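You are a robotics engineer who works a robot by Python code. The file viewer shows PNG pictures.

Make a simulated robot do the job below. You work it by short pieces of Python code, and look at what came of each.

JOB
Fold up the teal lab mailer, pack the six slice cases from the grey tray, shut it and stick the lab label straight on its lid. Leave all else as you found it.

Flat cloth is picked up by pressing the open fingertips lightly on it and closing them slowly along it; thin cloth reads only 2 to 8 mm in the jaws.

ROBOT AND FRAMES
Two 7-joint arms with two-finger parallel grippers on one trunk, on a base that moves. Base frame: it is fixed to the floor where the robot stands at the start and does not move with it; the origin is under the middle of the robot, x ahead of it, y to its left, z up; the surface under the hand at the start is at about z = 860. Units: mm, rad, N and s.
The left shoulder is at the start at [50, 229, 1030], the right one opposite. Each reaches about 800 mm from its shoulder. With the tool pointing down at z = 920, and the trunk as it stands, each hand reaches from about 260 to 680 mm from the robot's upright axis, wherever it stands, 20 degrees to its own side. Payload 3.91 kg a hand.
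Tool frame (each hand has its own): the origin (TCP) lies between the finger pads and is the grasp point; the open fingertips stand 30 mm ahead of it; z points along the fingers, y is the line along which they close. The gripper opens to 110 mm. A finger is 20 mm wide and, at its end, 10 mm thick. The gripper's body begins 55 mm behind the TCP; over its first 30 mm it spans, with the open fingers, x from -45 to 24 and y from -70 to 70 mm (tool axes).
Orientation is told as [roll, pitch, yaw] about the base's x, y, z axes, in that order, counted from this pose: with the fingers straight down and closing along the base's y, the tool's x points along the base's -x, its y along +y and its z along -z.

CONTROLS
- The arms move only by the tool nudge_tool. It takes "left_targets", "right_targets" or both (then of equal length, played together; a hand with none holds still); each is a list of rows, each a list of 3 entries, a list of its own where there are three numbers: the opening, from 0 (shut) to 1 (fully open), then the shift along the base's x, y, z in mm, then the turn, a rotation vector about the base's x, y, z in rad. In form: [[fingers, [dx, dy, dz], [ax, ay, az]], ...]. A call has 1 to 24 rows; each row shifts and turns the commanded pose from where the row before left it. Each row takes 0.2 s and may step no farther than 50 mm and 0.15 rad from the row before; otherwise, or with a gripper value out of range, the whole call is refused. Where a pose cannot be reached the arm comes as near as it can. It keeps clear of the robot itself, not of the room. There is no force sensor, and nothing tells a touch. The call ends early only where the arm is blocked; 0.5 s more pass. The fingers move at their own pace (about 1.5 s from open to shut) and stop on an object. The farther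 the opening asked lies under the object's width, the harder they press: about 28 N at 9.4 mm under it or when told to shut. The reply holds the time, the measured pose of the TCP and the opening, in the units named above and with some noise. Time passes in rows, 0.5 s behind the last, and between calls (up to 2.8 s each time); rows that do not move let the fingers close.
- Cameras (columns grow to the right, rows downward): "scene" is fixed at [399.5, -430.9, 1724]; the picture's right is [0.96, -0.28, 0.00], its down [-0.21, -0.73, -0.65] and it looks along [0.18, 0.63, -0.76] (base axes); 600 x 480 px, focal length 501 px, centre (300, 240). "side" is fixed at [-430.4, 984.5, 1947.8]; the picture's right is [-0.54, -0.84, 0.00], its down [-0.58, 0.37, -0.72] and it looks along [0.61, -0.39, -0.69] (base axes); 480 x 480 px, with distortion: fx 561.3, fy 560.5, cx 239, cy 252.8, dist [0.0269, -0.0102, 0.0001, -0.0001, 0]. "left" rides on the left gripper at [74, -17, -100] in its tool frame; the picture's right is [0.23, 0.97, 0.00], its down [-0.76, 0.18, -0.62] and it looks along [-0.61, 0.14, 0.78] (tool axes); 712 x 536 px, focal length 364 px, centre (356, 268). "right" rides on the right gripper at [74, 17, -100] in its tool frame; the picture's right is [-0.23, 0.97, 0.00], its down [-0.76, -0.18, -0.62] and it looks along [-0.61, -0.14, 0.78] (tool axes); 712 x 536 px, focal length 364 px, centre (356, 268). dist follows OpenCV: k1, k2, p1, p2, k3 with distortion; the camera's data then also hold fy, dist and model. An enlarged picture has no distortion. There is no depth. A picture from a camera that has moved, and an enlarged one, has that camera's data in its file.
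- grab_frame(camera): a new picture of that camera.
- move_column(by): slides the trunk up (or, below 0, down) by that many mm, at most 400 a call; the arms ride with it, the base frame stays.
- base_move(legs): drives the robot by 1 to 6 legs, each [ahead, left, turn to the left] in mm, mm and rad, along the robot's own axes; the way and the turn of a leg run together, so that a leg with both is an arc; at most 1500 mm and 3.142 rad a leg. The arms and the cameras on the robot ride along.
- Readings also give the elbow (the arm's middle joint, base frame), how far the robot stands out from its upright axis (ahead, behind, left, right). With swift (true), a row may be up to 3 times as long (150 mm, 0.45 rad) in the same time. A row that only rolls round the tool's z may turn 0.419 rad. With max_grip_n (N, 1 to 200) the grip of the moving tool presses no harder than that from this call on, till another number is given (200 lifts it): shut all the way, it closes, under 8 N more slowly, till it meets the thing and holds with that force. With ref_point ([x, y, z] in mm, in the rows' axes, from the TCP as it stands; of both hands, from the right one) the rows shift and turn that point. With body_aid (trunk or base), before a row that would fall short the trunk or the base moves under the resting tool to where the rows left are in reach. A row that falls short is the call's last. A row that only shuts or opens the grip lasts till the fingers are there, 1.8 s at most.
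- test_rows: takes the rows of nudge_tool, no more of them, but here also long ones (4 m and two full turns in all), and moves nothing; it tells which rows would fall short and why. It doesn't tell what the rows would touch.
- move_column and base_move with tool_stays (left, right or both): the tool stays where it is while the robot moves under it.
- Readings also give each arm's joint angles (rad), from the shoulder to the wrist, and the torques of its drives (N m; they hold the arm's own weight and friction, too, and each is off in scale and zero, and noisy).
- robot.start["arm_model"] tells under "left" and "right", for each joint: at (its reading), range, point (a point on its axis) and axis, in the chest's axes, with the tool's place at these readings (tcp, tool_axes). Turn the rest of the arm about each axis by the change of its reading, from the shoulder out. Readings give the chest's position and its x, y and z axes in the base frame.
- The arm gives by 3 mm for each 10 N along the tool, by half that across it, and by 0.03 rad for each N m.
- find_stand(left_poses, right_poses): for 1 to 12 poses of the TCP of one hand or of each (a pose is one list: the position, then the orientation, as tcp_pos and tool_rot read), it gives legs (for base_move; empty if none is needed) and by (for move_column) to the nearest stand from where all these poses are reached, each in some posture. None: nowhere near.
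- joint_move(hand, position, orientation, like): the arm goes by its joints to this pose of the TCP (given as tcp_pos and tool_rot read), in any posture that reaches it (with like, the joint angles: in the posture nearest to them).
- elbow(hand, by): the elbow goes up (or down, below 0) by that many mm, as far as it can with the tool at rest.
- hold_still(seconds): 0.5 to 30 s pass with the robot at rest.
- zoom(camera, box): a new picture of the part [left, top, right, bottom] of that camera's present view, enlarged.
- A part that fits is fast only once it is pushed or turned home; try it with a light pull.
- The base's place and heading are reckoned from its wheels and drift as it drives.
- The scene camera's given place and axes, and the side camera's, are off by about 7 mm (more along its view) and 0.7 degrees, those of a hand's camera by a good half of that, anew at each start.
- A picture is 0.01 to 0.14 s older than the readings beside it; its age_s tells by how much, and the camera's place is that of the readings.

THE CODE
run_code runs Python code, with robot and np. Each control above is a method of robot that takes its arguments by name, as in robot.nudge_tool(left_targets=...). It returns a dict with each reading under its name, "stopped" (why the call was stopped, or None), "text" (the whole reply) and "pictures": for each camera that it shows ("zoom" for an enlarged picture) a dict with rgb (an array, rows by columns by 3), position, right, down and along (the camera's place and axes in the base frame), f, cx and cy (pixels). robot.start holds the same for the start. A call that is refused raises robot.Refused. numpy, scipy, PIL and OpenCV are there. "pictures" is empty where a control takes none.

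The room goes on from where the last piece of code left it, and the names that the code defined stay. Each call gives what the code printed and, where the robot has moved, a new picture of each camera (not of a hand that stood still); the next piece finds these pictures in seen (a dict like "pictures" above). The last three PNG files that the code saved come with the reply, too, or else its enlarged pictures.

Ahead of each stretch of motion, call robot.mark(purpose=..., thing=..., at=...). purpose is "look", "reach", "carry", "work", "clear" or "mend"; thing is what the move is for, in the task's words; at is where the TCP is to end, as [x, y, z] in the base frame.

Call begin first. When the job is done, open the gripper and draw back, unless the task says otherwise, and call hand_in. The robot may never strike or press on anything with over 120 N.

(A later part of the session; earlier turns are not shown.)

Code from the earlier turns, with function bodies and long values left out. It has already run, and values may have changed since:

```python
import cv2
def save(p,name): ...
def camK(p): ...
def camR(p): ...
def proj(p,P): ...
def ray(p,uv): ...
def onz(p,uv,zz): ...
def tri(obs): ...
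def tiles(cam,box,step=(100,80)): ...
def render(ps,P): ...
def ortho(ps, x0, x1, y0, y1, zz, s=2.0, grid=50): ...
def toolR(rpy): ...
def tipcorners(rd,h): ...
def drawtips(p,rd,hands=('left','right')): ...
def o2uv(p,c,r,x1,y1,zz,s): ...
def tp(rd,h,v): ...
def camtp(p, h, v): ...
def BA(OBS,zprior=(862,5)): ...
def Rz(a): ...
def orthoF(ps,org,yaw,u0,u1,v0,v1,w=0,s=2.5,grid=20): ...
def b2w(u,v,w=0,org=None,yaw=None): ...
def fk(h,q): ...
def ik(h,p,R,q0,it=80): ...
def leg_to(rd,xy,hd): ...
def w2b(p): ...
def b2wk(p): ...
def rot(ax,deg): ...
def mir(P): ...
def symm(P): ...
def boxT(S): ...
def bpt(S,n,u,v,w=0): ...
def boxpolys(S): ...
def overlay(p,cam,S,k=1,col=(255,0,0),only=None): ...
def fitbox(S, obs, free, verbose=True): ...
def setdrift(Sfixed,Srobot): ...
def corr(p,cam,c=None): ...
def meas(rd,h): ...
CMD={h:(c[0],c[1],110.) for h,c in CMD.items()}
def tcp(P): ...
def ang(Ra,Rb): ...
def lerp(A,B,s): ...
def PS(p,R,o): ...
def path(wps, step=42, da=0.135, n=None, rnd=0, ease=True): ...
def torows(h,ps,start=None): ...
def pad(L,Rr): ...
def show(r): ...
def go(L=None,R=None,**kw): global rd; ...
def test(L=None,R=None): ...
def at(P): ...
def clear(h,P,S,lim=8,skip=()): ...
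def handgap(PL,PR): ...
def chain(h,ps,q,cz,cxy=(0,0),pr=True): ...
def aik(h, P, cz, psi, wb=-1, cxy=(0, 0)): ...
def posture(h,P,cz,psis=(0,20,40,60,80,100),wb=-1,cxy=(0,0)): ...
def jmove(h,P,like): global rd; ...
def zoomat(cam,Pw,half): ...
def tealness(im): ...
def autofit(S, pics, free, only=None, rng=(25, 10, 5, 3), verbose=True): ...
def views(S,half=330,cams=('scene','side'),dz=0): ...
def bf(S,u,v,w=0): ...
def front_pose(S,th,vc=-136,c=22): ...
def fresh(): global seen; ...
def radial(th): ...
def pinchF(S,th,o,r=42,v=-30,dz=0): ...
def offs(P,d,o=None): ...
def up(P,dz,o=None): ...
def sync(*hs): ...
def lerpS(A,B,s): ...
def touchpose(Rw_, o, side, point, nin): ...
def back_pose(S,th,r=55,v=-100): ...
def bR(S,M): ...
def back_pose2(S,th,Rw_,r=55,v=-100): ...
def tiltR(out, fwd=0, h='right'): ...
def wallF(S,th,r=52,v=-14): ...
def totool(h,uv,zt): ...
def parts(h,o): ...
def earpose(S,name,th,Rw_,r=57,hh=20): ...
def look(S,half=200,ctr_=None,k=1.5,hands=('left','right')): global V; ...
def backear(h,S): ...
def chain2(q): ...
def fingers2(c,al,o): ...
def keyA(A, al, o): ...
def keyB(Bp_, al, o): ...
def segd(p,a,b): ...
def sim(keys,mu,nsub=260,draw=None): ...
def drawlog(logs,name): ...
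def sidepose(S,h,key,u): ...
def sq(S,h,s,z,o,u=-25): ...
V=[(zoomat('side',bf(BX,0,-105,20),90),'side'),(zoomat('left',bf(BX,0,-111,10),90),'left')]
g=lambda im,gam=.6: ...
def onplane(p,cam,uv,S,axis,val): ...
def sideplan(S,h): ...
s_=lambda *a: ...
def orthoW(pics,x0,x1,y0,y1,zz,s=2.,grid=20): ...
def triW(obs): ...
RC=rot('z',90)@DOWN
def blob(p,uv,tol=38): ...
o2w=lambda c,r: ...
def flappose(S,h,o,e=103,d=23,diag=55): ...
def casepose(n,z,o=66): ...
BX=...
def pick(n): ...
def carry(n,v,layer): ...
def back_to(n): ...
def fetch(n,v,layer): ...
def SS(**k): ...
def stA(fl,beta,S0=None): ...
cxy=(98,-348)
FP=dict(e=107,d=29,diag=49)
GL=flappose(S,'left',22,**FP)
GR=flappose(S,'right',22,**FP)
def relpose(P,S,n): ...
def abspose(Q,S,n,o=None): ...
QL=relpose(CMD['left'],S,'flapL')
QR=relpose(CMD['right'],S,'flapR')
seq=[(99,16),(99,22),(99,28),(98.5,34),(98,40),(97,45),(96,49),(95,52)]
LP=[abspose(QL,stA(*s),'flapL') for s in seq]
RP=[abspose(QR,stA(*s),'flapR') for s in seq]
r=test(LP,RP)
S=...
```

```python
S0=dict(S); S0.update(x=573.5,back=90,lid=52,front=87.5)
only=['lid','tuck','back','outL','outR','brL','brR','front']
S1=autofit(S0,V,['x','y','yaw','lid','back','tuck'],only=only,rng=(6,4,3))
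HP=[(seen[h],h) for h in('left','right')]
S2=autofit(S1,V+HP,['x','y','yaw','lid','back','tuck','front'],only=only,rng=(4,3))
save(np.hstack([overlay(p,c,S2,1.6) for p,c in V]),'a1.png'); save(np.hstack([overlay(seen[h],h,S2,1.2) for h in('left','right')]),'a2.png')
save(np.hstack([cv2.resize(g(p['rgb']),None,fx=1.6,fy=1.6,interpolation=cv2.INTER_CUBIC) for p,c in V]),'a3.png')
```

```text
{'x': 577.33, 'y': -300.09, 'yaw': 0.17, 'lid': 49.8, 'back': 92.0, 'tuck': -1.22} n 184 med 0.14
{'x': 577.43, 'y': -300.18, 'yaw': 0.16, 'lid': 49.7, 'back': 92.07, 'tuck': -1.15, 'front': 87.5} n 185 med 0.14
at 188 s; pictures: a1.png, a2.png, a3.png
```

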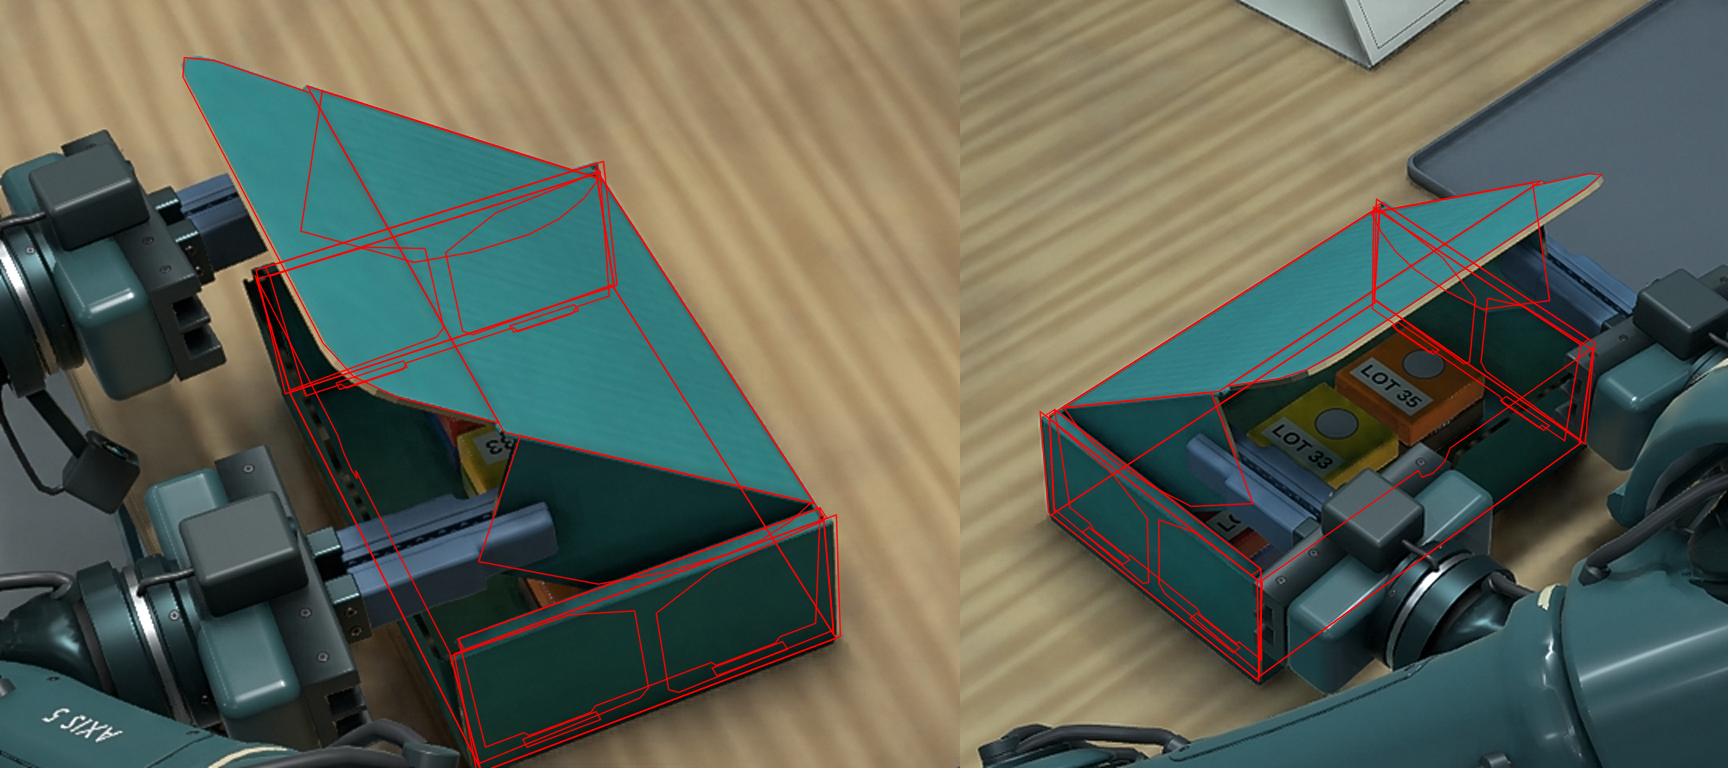

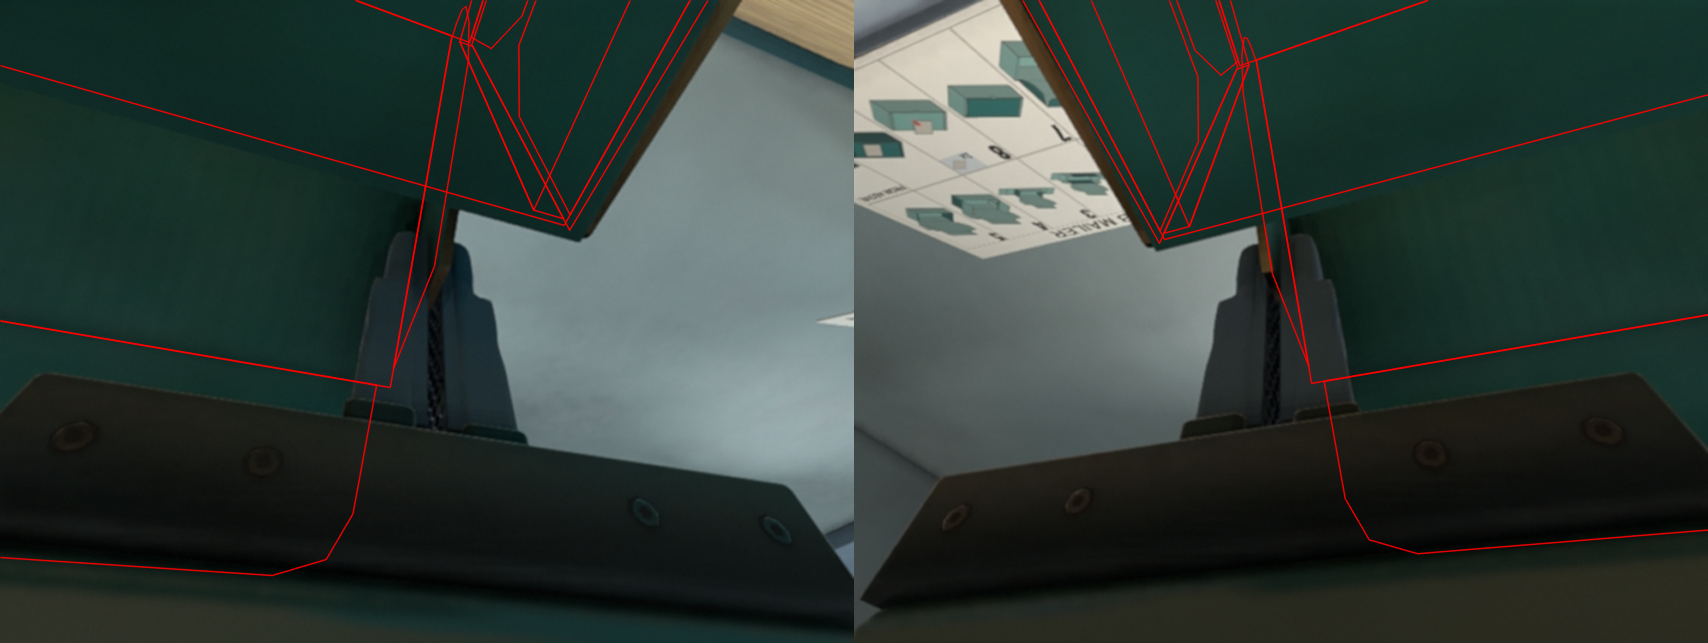

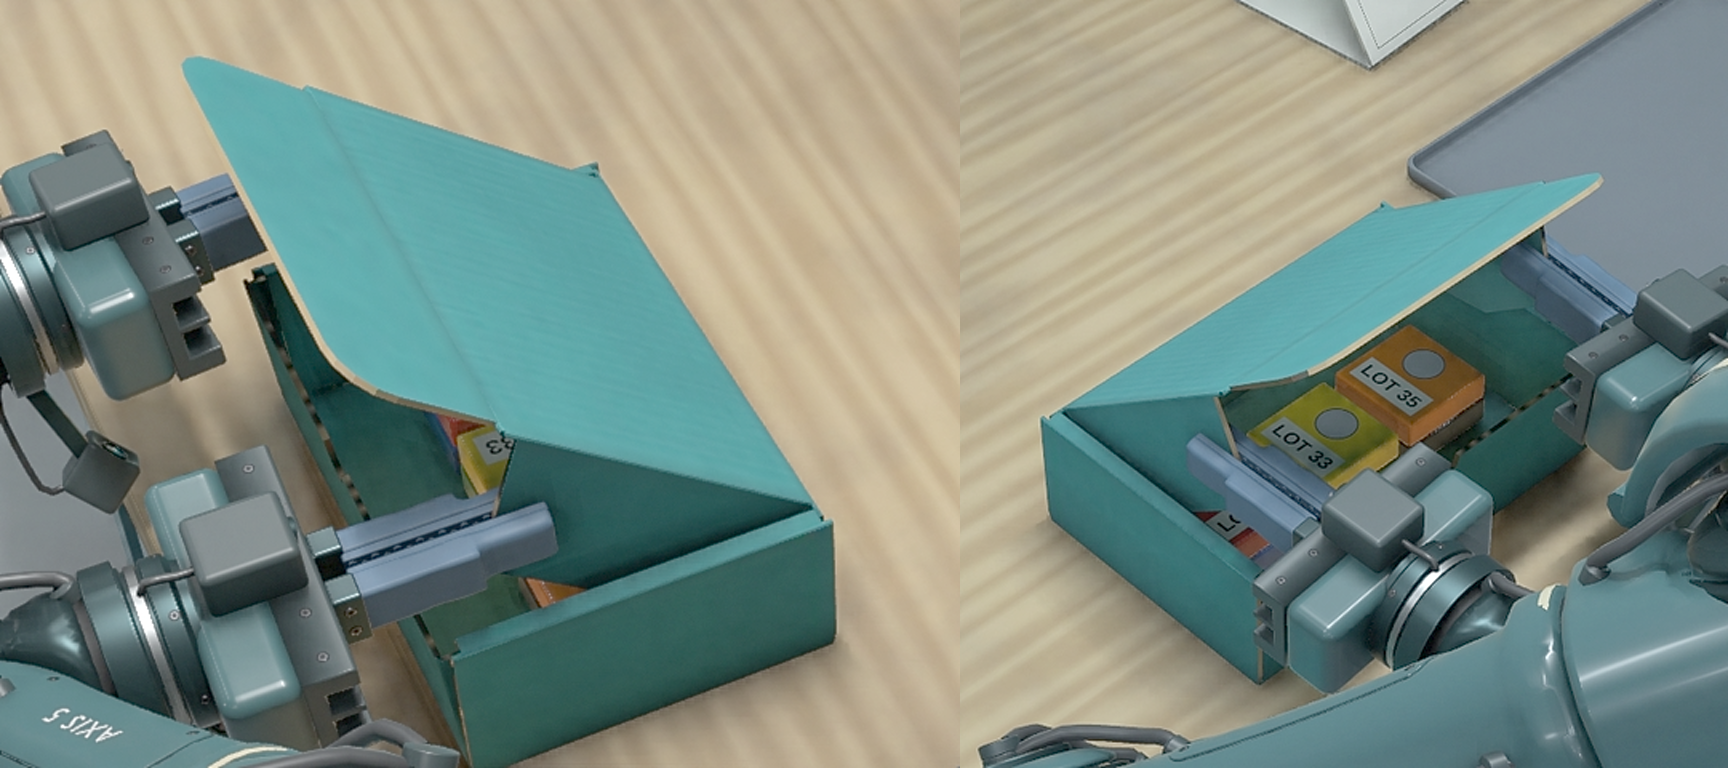

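```python
BX.update(x=575,y=-299.6,yaw=.17,back=90.8,front=87.5,flapL=94,flapR=91,lid=51.3)
def stB(tau,beta=None,S0=None):
    S=dict(S0 or BX); S['tuck']=tau
    if beta is not None: S['lid']=beta+90-S['back']
    return S
def tuckpush(S,r,gam,o,v=-15,off=0):
    R,t=boxT(S)['tuck']; pt=R@np.array([296+r,v,-2.7-off])+t
    return touchpose(bR(S,rot('y',-gam)@RC),o,+1,pt,R[:,2])
S=stB(0)
P=CMD['right']; O=offs(P,[0,0,0],24); A=offs(P,[0,0,-33],24)
C0=tuckpush(S,52,25,50,off=22); C1=tuckpush(S,52,25,50,off=3)
W=[O,A,PS([512,-455,1020],lerp(A,C0,.42)[1],34),PS([505,-425,1105],lerp(A,C0,.85)[1],50),PS(C0[0]+[0,0,6],C0[1],50),C1]
RP1=[O]+path(W,rnd=[12,30,35,18],step=45)
taus=[0,8,17,26,35,44,52,59,64,66]
RP2=[tuckpush(stB(t),52-6*t/66,25,50) for t in taus]
for p in RP1: print(p[0].round(),round(p[2]),clear('right',p,S,14),handgap(CMD['left'],p))
for t,p in zip(taus,RP2): print(t,p[0].round(),clear('right',p,stB(t),9),clear('left',CMD['left'],stB(t),9,skip=['flapL']),handgap(CMD['left'],p))
test(None,RP1+RP2);
```

```text
[ 546. -405.  978.] 24 {'flapR:tip+': 12.4, 'flapR:tip-': 9.3, 'flapR:fing-': 9.1} (77.8, 'wrist', 'wrist')
[ 524. -404.  977.] 24 {'flapR:tip+': 13.6, 'flapR:tip-': 9.3} (78.1, 'wrist', 'wrist')
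[ 513. -411.  983.] 26 {'flapR:tip+': 10.6} (99.4, 'body', 'body')
[ 513. -420.  990.] 27 {'flapR:tip+': 11.8} (112.4, 'body', 'body')
[ 513. -428.  997.] 29 {} (124.2, 'body', 'body')
[ 513. -436. 1005.] 30 {} (135.9, 'body', 'body')
[ 512. -442. 1013.] 32 {} (146.7, 'body', 'body')
[ 512. -447. 1022.] 34 {} (155.8, 'motor', 'body')
[ 511. -448. 1032.] 36 {} (163.0, 'motor', 'body')
[ 510. -446. 1044.] 39 {} (168.6, 'motor', 'body')
[ 509. -442. 1057.] 41 {} (170.9, 'body', 'tip+')
[ 508. -437. 1071.] 44 {} (170.1, 'body', 'tip+')
[ 507. -431. 1084.] 46 {} (169.6, 'body', 'tip+')
[ 508. -421. 1095.] 48 {} (166.4, 'body', 'tip+')
[ 512. -400. 1103.] 50 {} (154.6, 'body', 'tip+')
[ 523. -360. 1101.] 50 {} (125.1, 'body', 'tip+')
[ 534. -319. 1096.] 50 {} (99.1, 'body', 'tip+')
[ 525. -315. 1078.] 50 {'tuck:tip+': 5.3} (80.4, 'body', 'tip+')
0 [ 523. -315. 1075.] {'tuck:tip+': 2.4} {} (78.2, 'body', 'tip+')
8 [ 518. -315. 1069.] {'tuck:tip+': 2.4} {} (72.9, 'body', 'tip+')
17 [ 515. -315. 1062.] {'tuck:tip+': 2.6} {} (67.4, 'body', 'tip+')
26 [ 512. -315. 1054.] {'tuck:tip+': 2.8} {} (62.6, 'body', 'tip+')
35 [ 511. -315. 1045.] {'tuck:tip+': 3.0} {} (59.0, 'body', 'tip+')
44 [ 511. -315. 1037.] {'tuck:tip+': 3.3} {} (56.6, 'body', 'tip+')
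52 [ 513. -315. 1030.] {'tuck:tip+': 3.0} {'tuck:body': 5.0} (55.9, 'body', 'tip+')
59 [ 515. -315. 1024.] {'tuck:tip+': 2.8} {'tuck:body': 7.0} (55.7, 'body', 'tip+')
64 [ 517. -315. 1020.] {'lid:tip-': 8.8, 'tuck:tip+': 2.8, 'tuck:tip-': 9.0} {} (54.7, 'body', 'fing+')
66 [ 518. -315. 1019.] {'lid:tip-': 8.1, 'tuck:tip+': 2.9, 'tuck:tip-': 8.9} {'tuck:blk-': 7.3} (54.4, 'body', 'fing+')
28 rows: right hand would fall short: row 8, 9, 10, 11, 12, 13 (row 8: joint 4 at its end (1 is at the shoulder); short by 11.0 mm and 0.105 rad; another posture of the arm reaches the last pose; with body_aid the robot looks for a place from which the rows are in reach)
at 188 s; pictures: scene, side
```

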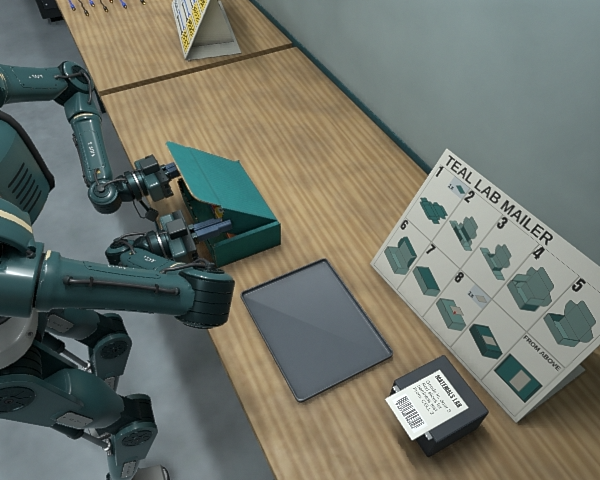

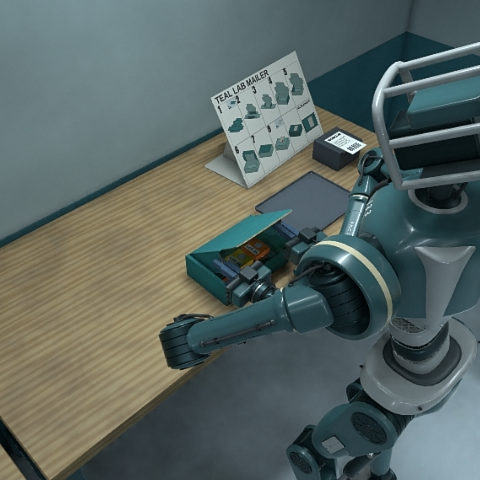

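```python
A=offs(P,[0,0,-38],24)
W=[O,A,PS([520,-455,1000],lerp(A,C0,.22)[1],30),PS([575,-450,1070],lerp(A,C0,.68)[1],44),PS([555,-375,1100],C0[1],50),PS(C0[0]+[0,0,4],C0[1],50),C1]
RP1=[O]+path(W,rnd=[10,25,35,30,18],step=45)
for p in RP1:
    q=aik('right',p,1240,75,cxy=cxy)
    print(p[0].round(),round(p[2]),clear('right',p,S,14),q[0].round(2))
test(None,RP1); test(None,RP1+RP2);
```

```text
[ 546. -405.  978.] 24 {'flapR:tip+': 12.4, 'flapR:tip-': 9.3, 'flapR:fing-': 9.1} [ 0.7   0.43 -1.7   1.95 -0.96 -1.69  1.75]
[ 524. -404.  977.] 24 {'flapR:tip+': 13.6, 'flapR:tip-': 9.1} [ 0.69  0.43 -1.75  1.99 -0.99 -1.76  1.74]
[ 511. -416.  982.] 25 {'flapR:tip+': 9.8} [ 0.68  0.51 -1.75  2.11 -0.97 -1.71  1.63]
[ 515. -432.  989.] 27 {'flapR:tip+': 10.3} [ 0.67  0.63 -1.68  2.21 -0.9  -1.6   1.51]
[ 519. -444.  997.] 29 {} [ 0.65  0.73 -1.6   2.3  -0.8  -1.48  1.37]
[ 525. -451. 1006.] 31 {} [ 0.66  0.79 -1.51  2.37 -0.65 -1.4   1.21]
[ 532. -453. 1016.] 33 {} [ 0.69  0.83 -1.42  2.42 -0.46 -1.34  1.04]
[ 540. -453. 1026.] 35 {} [ 0.74  0.85 -1.34  2.44 -0.24 -1.33  0.87]
[ 548. -452. 1036.] 37 {} [ 0.81  0.85 -1.27  2.44 -0.02 -1.33  0.7 ]
[ 556. -451. 1046.] 39 {} [ 0.89  0.84 -1.21  2.42  0.2  -1.36  0.54]
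[ 563. -449. 1056.] 41 {} [ 0.97  0.81 -1.17  2.39  0.4  -1.41  0.4 ]
[ 567. -443. 1065.] 43 {} [ 1.06  0.76 -1.15  2.34  0.57 -1.48  0.27]
[ 569. -435. 1073.] 45 {} [ 1.13  0.69 -1.14  2.27  0.7  -1.56  0.15]
[ 567. -423. 1081.] 46 {} [ 1.19  0.6  -1.13  2.21  0.8  -1.66  0.06]
[ 564. -408. 1087.] 47 {} [ 1.24  0.5  -1.12  2.13  0.88 -1.77 -0.03]
[ 559. -390. 1093.] 49 {} [ 1.28  0.39 -1.11  2.04  0.94 -1.87 -0.11]
[ 550. -360. 1098.] 50 {} [ 1.31  0.24 -1.12  1.93  0.97 -1.98 -0.17]
[ 536. -319. 1095.] 50 {} [ 1.3   0.1  -1.14  1.87  0.92 -2.02 -0.13]
[ 525. -315. 1078.] 50 {'tuck:tip+': 5.3} [ 1.26  0.1  -1.17  1.9   0.89 -2.02 -0.09]
19 rows: every row is in reach
29 rows: every row is in reach
at 188 s; pictures: scene, side
```

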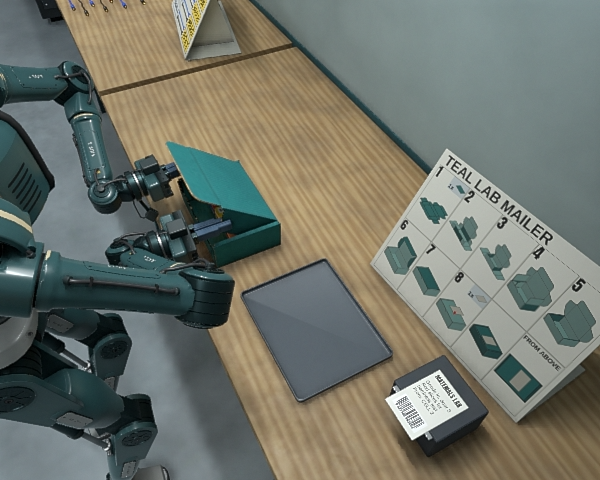

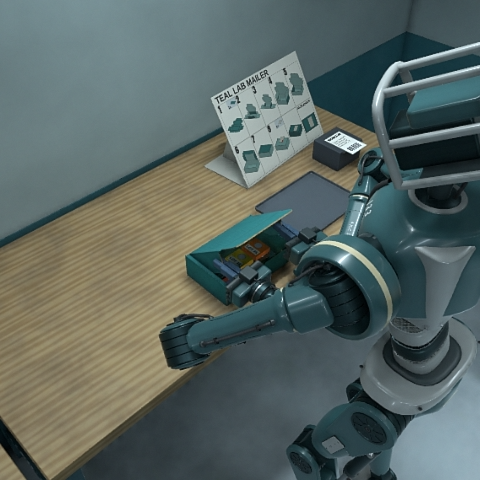

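```python
RP1=[O,lerp(O,A,.55),A]+path(W[1:],rnd=[25,35,30,18],step=45,ease=False)
print([clear('right',p,S,9) for p in RP1])
robot.mark(purpose='reach',thing='tuck flap of the mailer lid',at=at(RP1[-1])); go(None,RP1)
fresh(); look(S,190,(-10,0,80))
```

```text
[{}, {}, {}, {}, {}, {}, {}, {}, {}, {}, {}, {}, {}, {}, {}, {}, {}, {}, {'tuck:tip+': 5.3}]
left tip [ 548.1 -192.1  979.5] err [0.2 0.6 1.3] rot err [-0.3 -1.1  0.2] open 2.3 elbow [ 341.   69. 1087.] q [0.93, 0.71, -1.97, 2.09, -0.9, -1.73, 2.0]
right tip [ 524.9 -314.5 1076.3] err [ 0.4  0.2 -1.5] rot err [-0.3  0.  -0.3] open 49.5 elbow [ 435. -604. 1354.] q [1.96, 0.15, -1.82, 1.89, 1.45, -1.35, 0.19]
t 192.8 chest [  97.8 -348.4 1240.7] stopped None
at 193 s; pictures: scene, right, left, side, a1.png, a2.png
```

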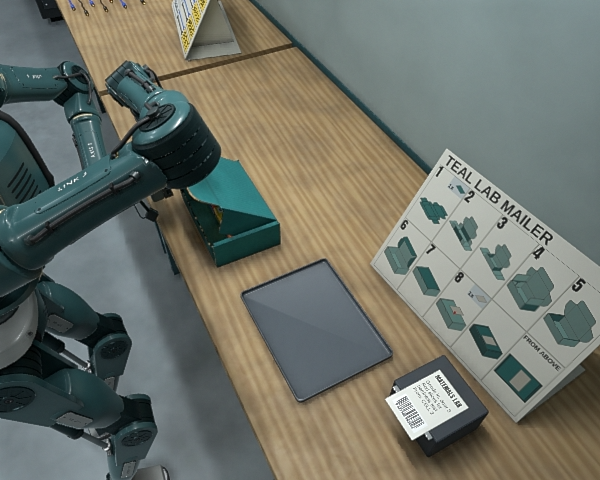

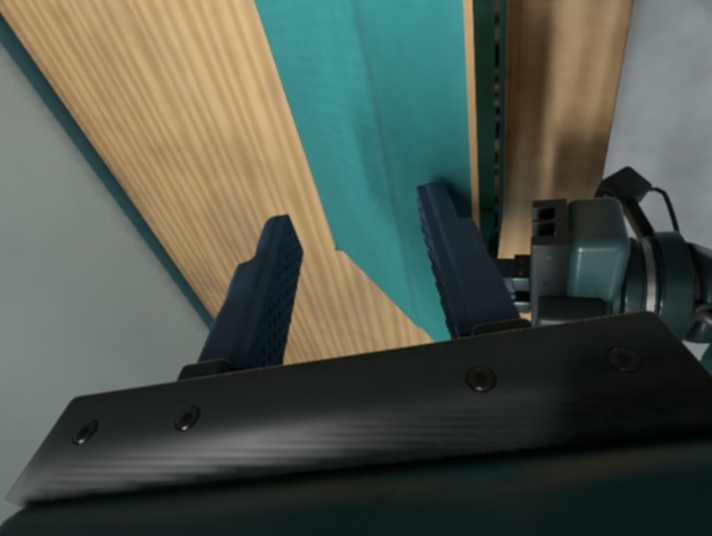

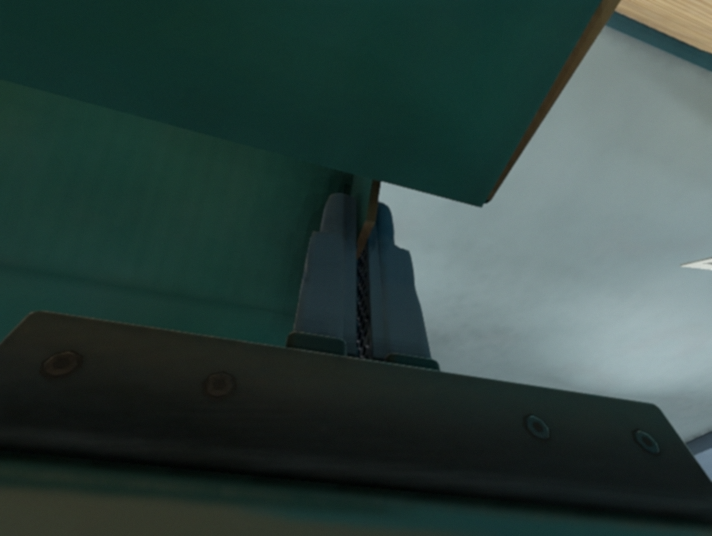

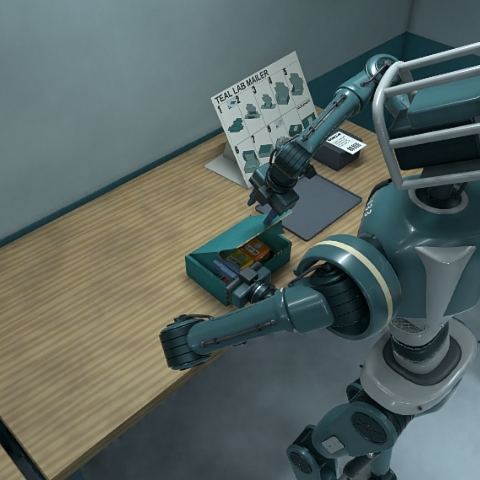

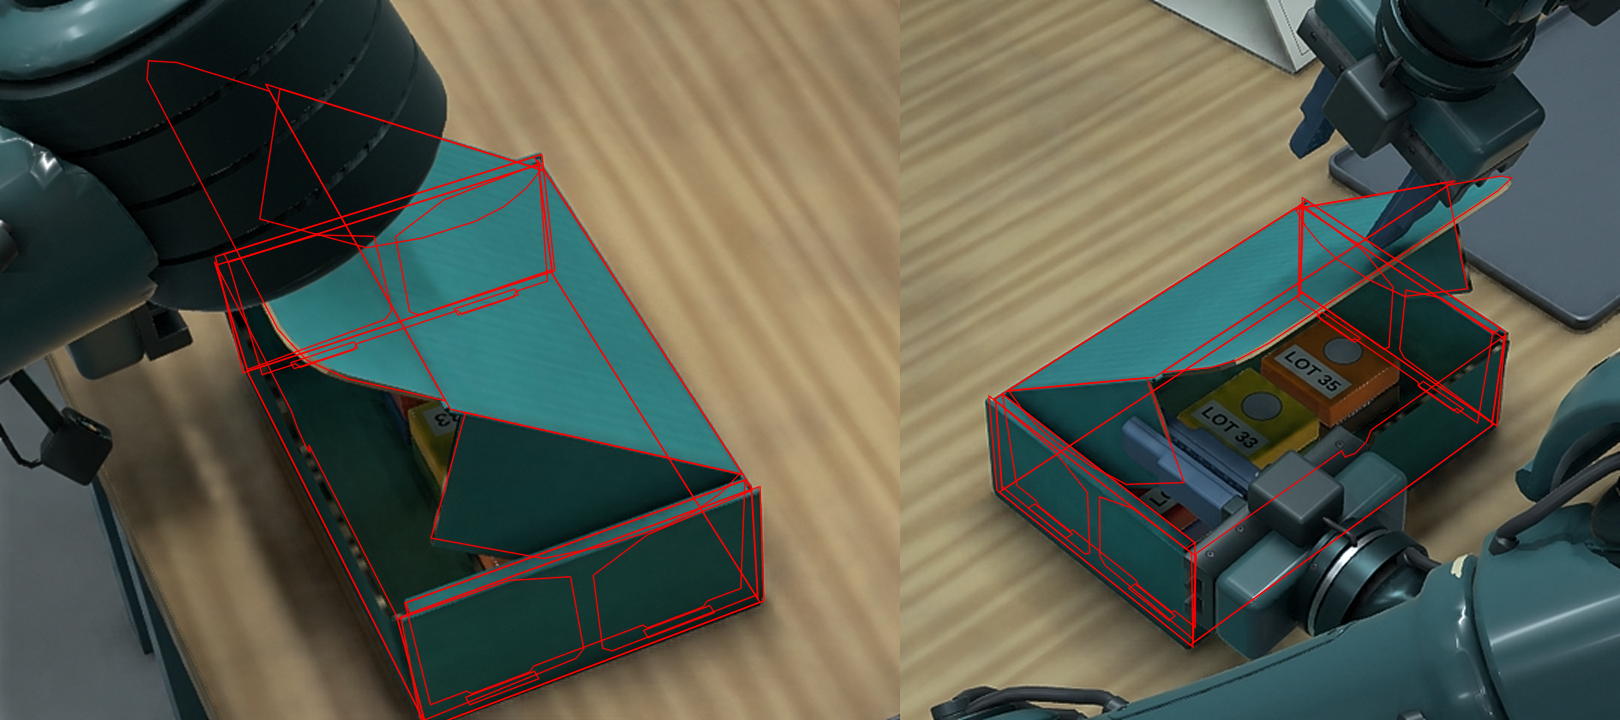

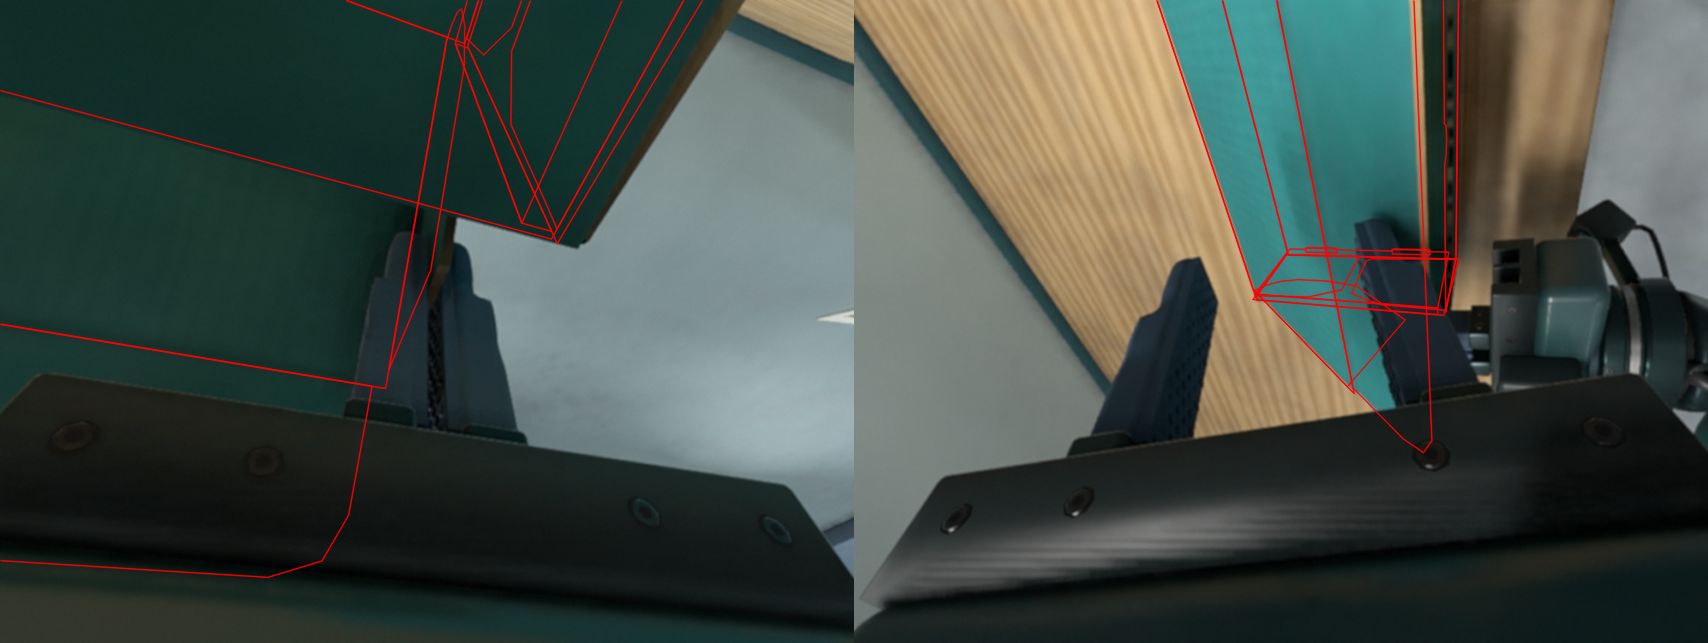

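```python
taus=[3,10,18,26,35,44,52,59,64,67]
RP2=[tuckpush(stB(t),52-6*t/66,25,50) for t in taus]
robot.mark(purpose='work',thing='tuck flap of the mailer lid',at=at(RP2[-1])); go(None,RP2)
S=stB(67); fresh(); look(S,190,(-10,0,80))
```

```text
left tip [ 547.4 -192.   976.7] err [-0.5  0.7 -1.5] rot err [-0.1 -0.7  0.3] open 2.3 elbow [ 342.   71. 1087.] q [0.93, 0.71, -1.97, 2.09, -0.89, -1.73, 2.0]
right tip [ 514.8 -313.7 1016.3] err [-3.3  1.1 -2.2] rot err [-0.   0.4 -0.2] open 49.8 elbow [ 449. -595. 1320.] q [1.86, 0.12, -1.9, 1.93, 1.31, -1.3, 0.3]
t 195.1 chest [  97.8 -348.3 1240.6] stopped None
at 195 s; pictures: scene, right, side, a1.png, a2.png
```

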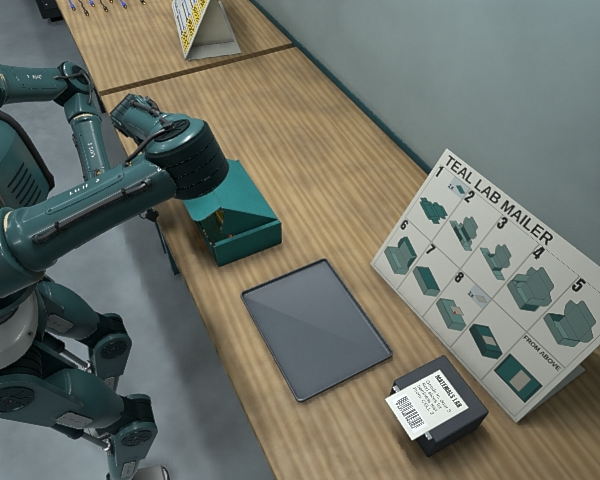

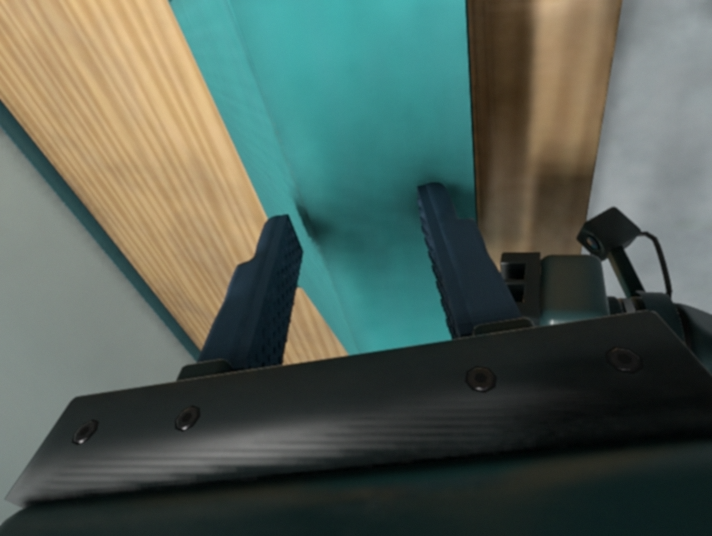

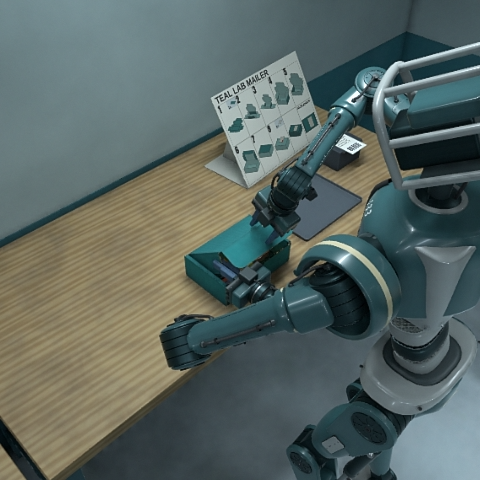

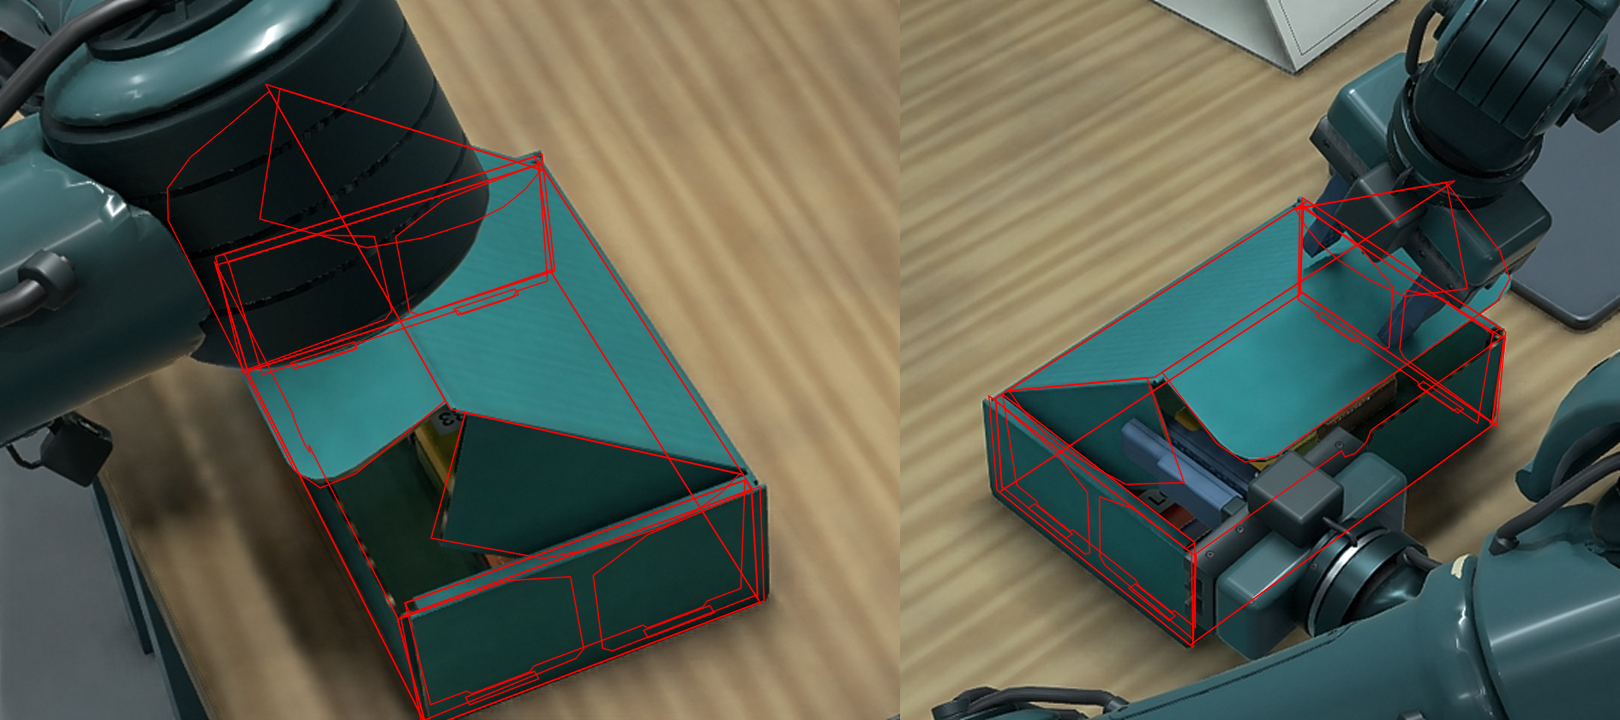

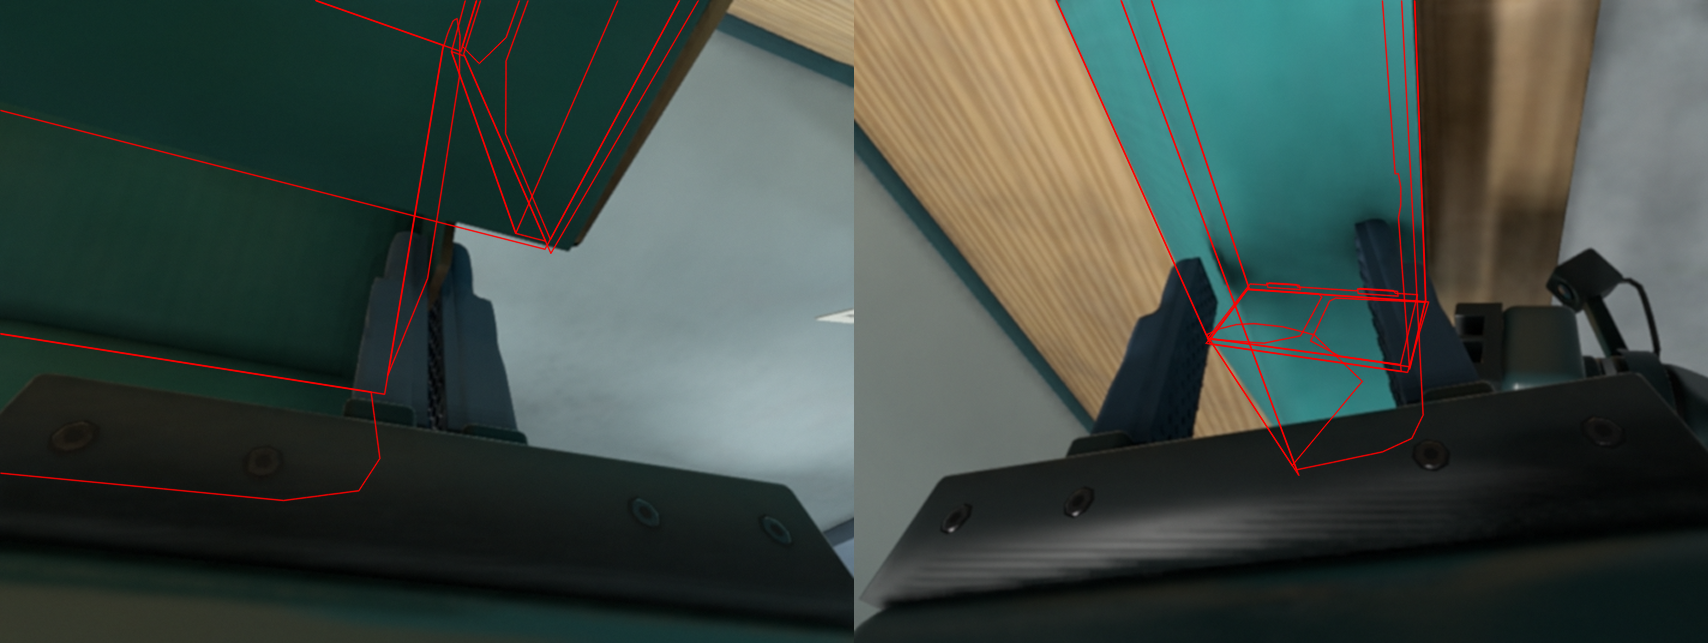

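```python
S0=stB(65); S0.update(x=577,y=-299.6)
S1=autofit(S0,V,['x','y','yaw','lid','back','tuck'],only=['lid','tuck','back','outL','outR','brL','brR'],rng=(5,3))
S=stB(65); S.update(x=576.7,yaw=.4)
P=CMD['left']; O=offs(P,[0,0,0],20); A=offs(P,[0,0,-37],20)
BS=PS(bf(S,90.5,-22,38),bR(S,tiltR(30,0,'left')),30); B0=PS(BS[0]+[9,0,0],BS[1],30)
W=[A,PS([518,-150,985],lerp(A,BS,.1)[1],22),PS([610,-135,985],lerp(A,BS,.5)[1],26),PS([684,-215,965],lerp(A,BS,.92)[1],30),B0]
LP=[O,lerp(O,A,.55),A]+path(W,rnd=[20,45,45],step=45)
for p in LP:
    q=aik('left',p,1240,75,cxy=cxy)
    print(p[0].round(),round(p[2]),clear('left',p,S,16),handgap(p,CMD['right'])[0],q[0].round(2))
test(LP,None);
```

```text
{'x': 578.54, 'y': -297.93, 'yaw': 0.68, 'lid': 51.78, 'back': 91.62, 'tuck': 59.26} n 140 med 0.15
[ 548. -193.  978.] 20 {'tuck:fing-': 8.7, 'tuck:blk-': 6.5, 'tuck:rack': 15.6, 'tuck:body': 11.0, 'flapL:tip+': 12.1, 'flapL:fing+': 12.1, 'flapL:tip-': 7.8, 'flapL:fing-': 7.9} 54.2 [ 0.52  0.77 -1.5   2.1  -1.06 -1.46  1.81]
[ 528. -194.  977.] 20 {'tuck:fing-': 8.6, 'flapL:tip+': 12.1, 'flapL:tip-': 7.8} 59.3 [ 0.5   0.78 -1.54  2.14 -1.1  -1.51  1.81]
[ 511. -195.  976.] 20 {'tuck:tip-': 13.0, 'tuck:fing-': 8.6, 'flapL:tip+': 14.6, 'flapL:tip-': 11.4} 67.8 [ 0.49  0.78 -1.58  2.17 -1.13 -1.55  1.8 ]
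[ 514. -177.  980.] 21 {'tuck:tip-': 10.9, 'tuck:fing-': 5.4, 'flapL:tip-': 7.2} 73.0 [ 0.44  0.87 -1.48  2.24 -1.06 -1.45  1.8 ]
[ 524. -153.  984.] 22 {} 85.7 [ 0.32  0.99 -1.25  2.33 -0.88 -1.27  1.76]
[ 540. -146.  985.] 23 {} 86.1 [ 0.32  1.04 -1.11  2.36 -0.62 -1.14  1.68]
[ 559. -143.  985.] 24 {} 89.0 [ 0.37  1.07 -1.01  2.36 -0.32 -1.05  1.58]
[ 577. -141.  985.] 25 {} 97.2 [ 0.46  1.09 -0.95  2.32 -0.01 -0.99  1.46]
[ 594. -142.  984.] 25 {} 103.1 [ 0.58  1.09 -0.96  2.24  0.3  -0.95  1.32]
[ 610. -147.  982.] 26 {} 104.6 [ 0.73  1.06 -1.    2.14  0.58 -0.94  1.19]
[ 626. -155.  980.] 27 {} 103.7 [ 0.87  1.01 -1.06  2.02  0.83 -0.96  1.06]
[ 640. -168.  977.] 28 {} 103.1 [ 0.99  0.94 -1.12  1.88  1.06 -0.99  0.94]
[ 654. -183.  973.] 28 {} 104.2 [ 1.08  0.86 -1.17  1.72  1.25 -1.04  0.82]
[ 667. -200.  968.] 29 {} 100.5 [ 1.15  0.75 -1.21  1.54  1.42 -1.11  0.71]
[ 679. -226.  957.] 30 {} 98.1 [ 1.2   0.61 -1.25  1.32  1.56 -1.18  0.61]
[ 680. -264.  935.] 30 {} 71.9 [ 1.19  0.48 -1.27  1.17  1.6  -1.19  0.58]
[ 678. -302.  912.] 30 {'back:tip+': 15.4, 'back:fing+': 14.2, 'back:tip-': 15.5, 'lid:fing+': 14.2, 'lid:tip-': 15.5} 42.9 [ 1.17  0.37 -1.29  1.06  1.6  -1.18  0.57]
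[ 676. -321.  901.] 30 {'back:tip+': 13.9, 'back:fing+': 13.1, 'back:blk+': 15.8, 'back:tip-': 14.1, 'back:fing-': 13.5, 'back:body': 12.1, 'lid:fing+': 13.5, 'lid:blk+': 15.8, 'lid:tip-': 14.5, 'lid:fing-': 13.5, 'lid:body': 10.2, 'lid:cam': 11.8} 37.1 [ 1.17  0.3  -1.3   0.99  1.61 -1.18  0.55]
18 rows: every row is in reach
at 195 s; pictures: scene, side
```

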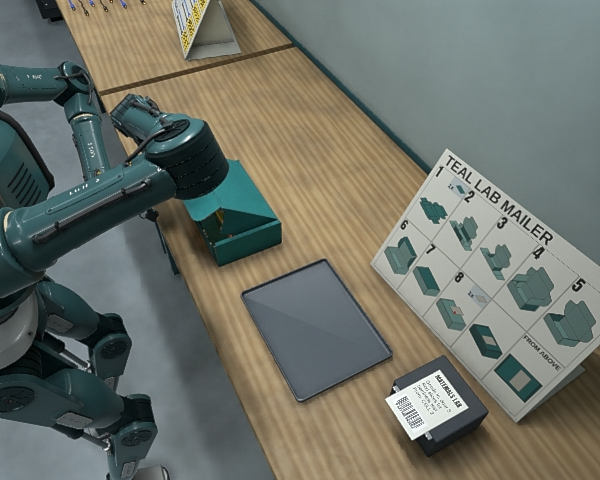

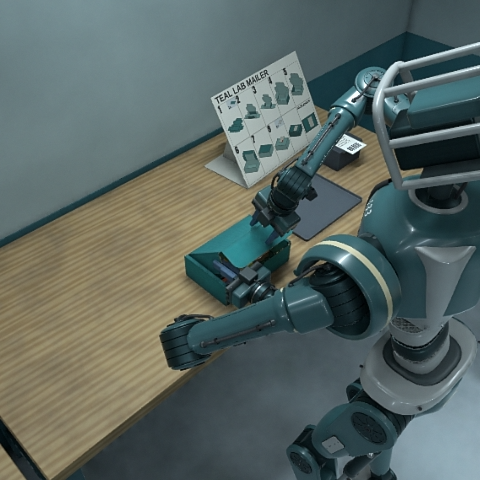

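```python
S=stB(63); S.update(x=576.7,y=-298,yaw=.65,lid=52.5)
A=PS(offs(P,[0,0,-40],20)[0]+[0,0,-2],P[1],20)
BS=PS(bf(S,90.5,-20,45),bR(S,tiltR(22,0,'left')),30); B0=PS(BS[0]+[9,0,0],BS[1],30)
W=[A,PS([510,-150,976],lerp(A,BS,.08)[1],22),PS([610,-138,985],lerp(A,BS,.5)[1],26),PS([684,-215,968],lerp(A,BS,.92)[1],30),B0]
LP=[O,lerp(O,A,.55),A]+path(W,rnd=[18,45,45],step=45)
for p in LP: print(p[0].round(),round(p[2]),clear('left',p,S,12),handgap(p,CMD['right'])[0])
print(clear('left',BS,S,16))
r=test(LP,None)
if 'every row' in r['text']:
    robot.mark(purpose='reach',thing='back wall of the mailer',at=at(LP[-1])); go(LP,None)
    fresh(); look(S,190,(0,0,80))
```

```text
[ 548. -193.  978.] 20 {'tuck:fing-': 8.3, 'tuck:blk-': 5.0, 'tuck:body': 8.4, 'flapL:tip+': 10.4, 'flapL:fing+': 10.5, 'flapL:tip-': 9.4, 'flapL:fing-': 9.4} 54.2
[ 526. -194.  976.] 20 {'tuck:fing-': 8.1, 'flapL:tip+': 10.6, 'flapL:tip-': 9.3} 60.3
[ 508. -195.  974.] 20 {'tuck:fing-': 9.0} 70.2
[ 509. -174.  975.] 21 {'tuck:fing-': 8.9, 'flapL:tip-': 10.0} 78.7
[ 519. -150.  977.] 22 {} 90.1
[ 537. -147.  978.] 23 {} 87.0
[ 556. -144.  980.] 24 {'tuck:body': 11.6} 84.7
[ 574. -143.  982.] 25 {'tuck:body': 9.6} 90.0
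[ 592. -144.  982.] 25 {} 92.9
[ 609. -148.  982.] 26 {'lid:body': 11.5} 92.8
[ 625. -157.  981.] 27 {} 90.1
[ 639. -169.  978.] 28 {} 88.2
[ 653. -183.  975.] 28 {} 89.4
[ 666. -200.  970.] 29 {} 84.2
[ 678. -224.  961.] 30 {} 80.6
[ 681. -261.  941.] 30 {} 60.2
[ 678. -298.  919.] 30 {} 36.0
[ 676. -317.  908.] 30 {} 33.6
{'back:tip+': 5.1, 'back:fing+': 4.3, 'back:tip-': 5.3, 'back:fing-': 5.3, 'lid:tip+': 9.3, 'lid:fing+': 4.5, 'lid:tip-': 5.5, 'lid:fing-': 5.4}
18 rows: every row is in reach
left tip [ 677.1 -317.6  905.6] err [ 0.7 -0.7 -2.4] rot err [0.4 0.2 0.1] open 30.1 elbow [ 446.  -57. 1176.] q [1.38, 0.26, -1.67, 0.98, 1.81, -1.1, 0.64]
right tip [ 517.8 -314.2 1016.4] err [-0.3  0.6 -2.1] rot err [-0.1  0.1 -0.1] open 49.8 elbow [ 447. -594. 1322.] q [1.87, 0.12, -1.91, 1.92, 1.32, -1.29, 0.3]
t 200.4 chest [  97.7 -349.1 1236.9] stopped None
at 200 s; pictures: scene, left, side, a1.png, a2.png
```

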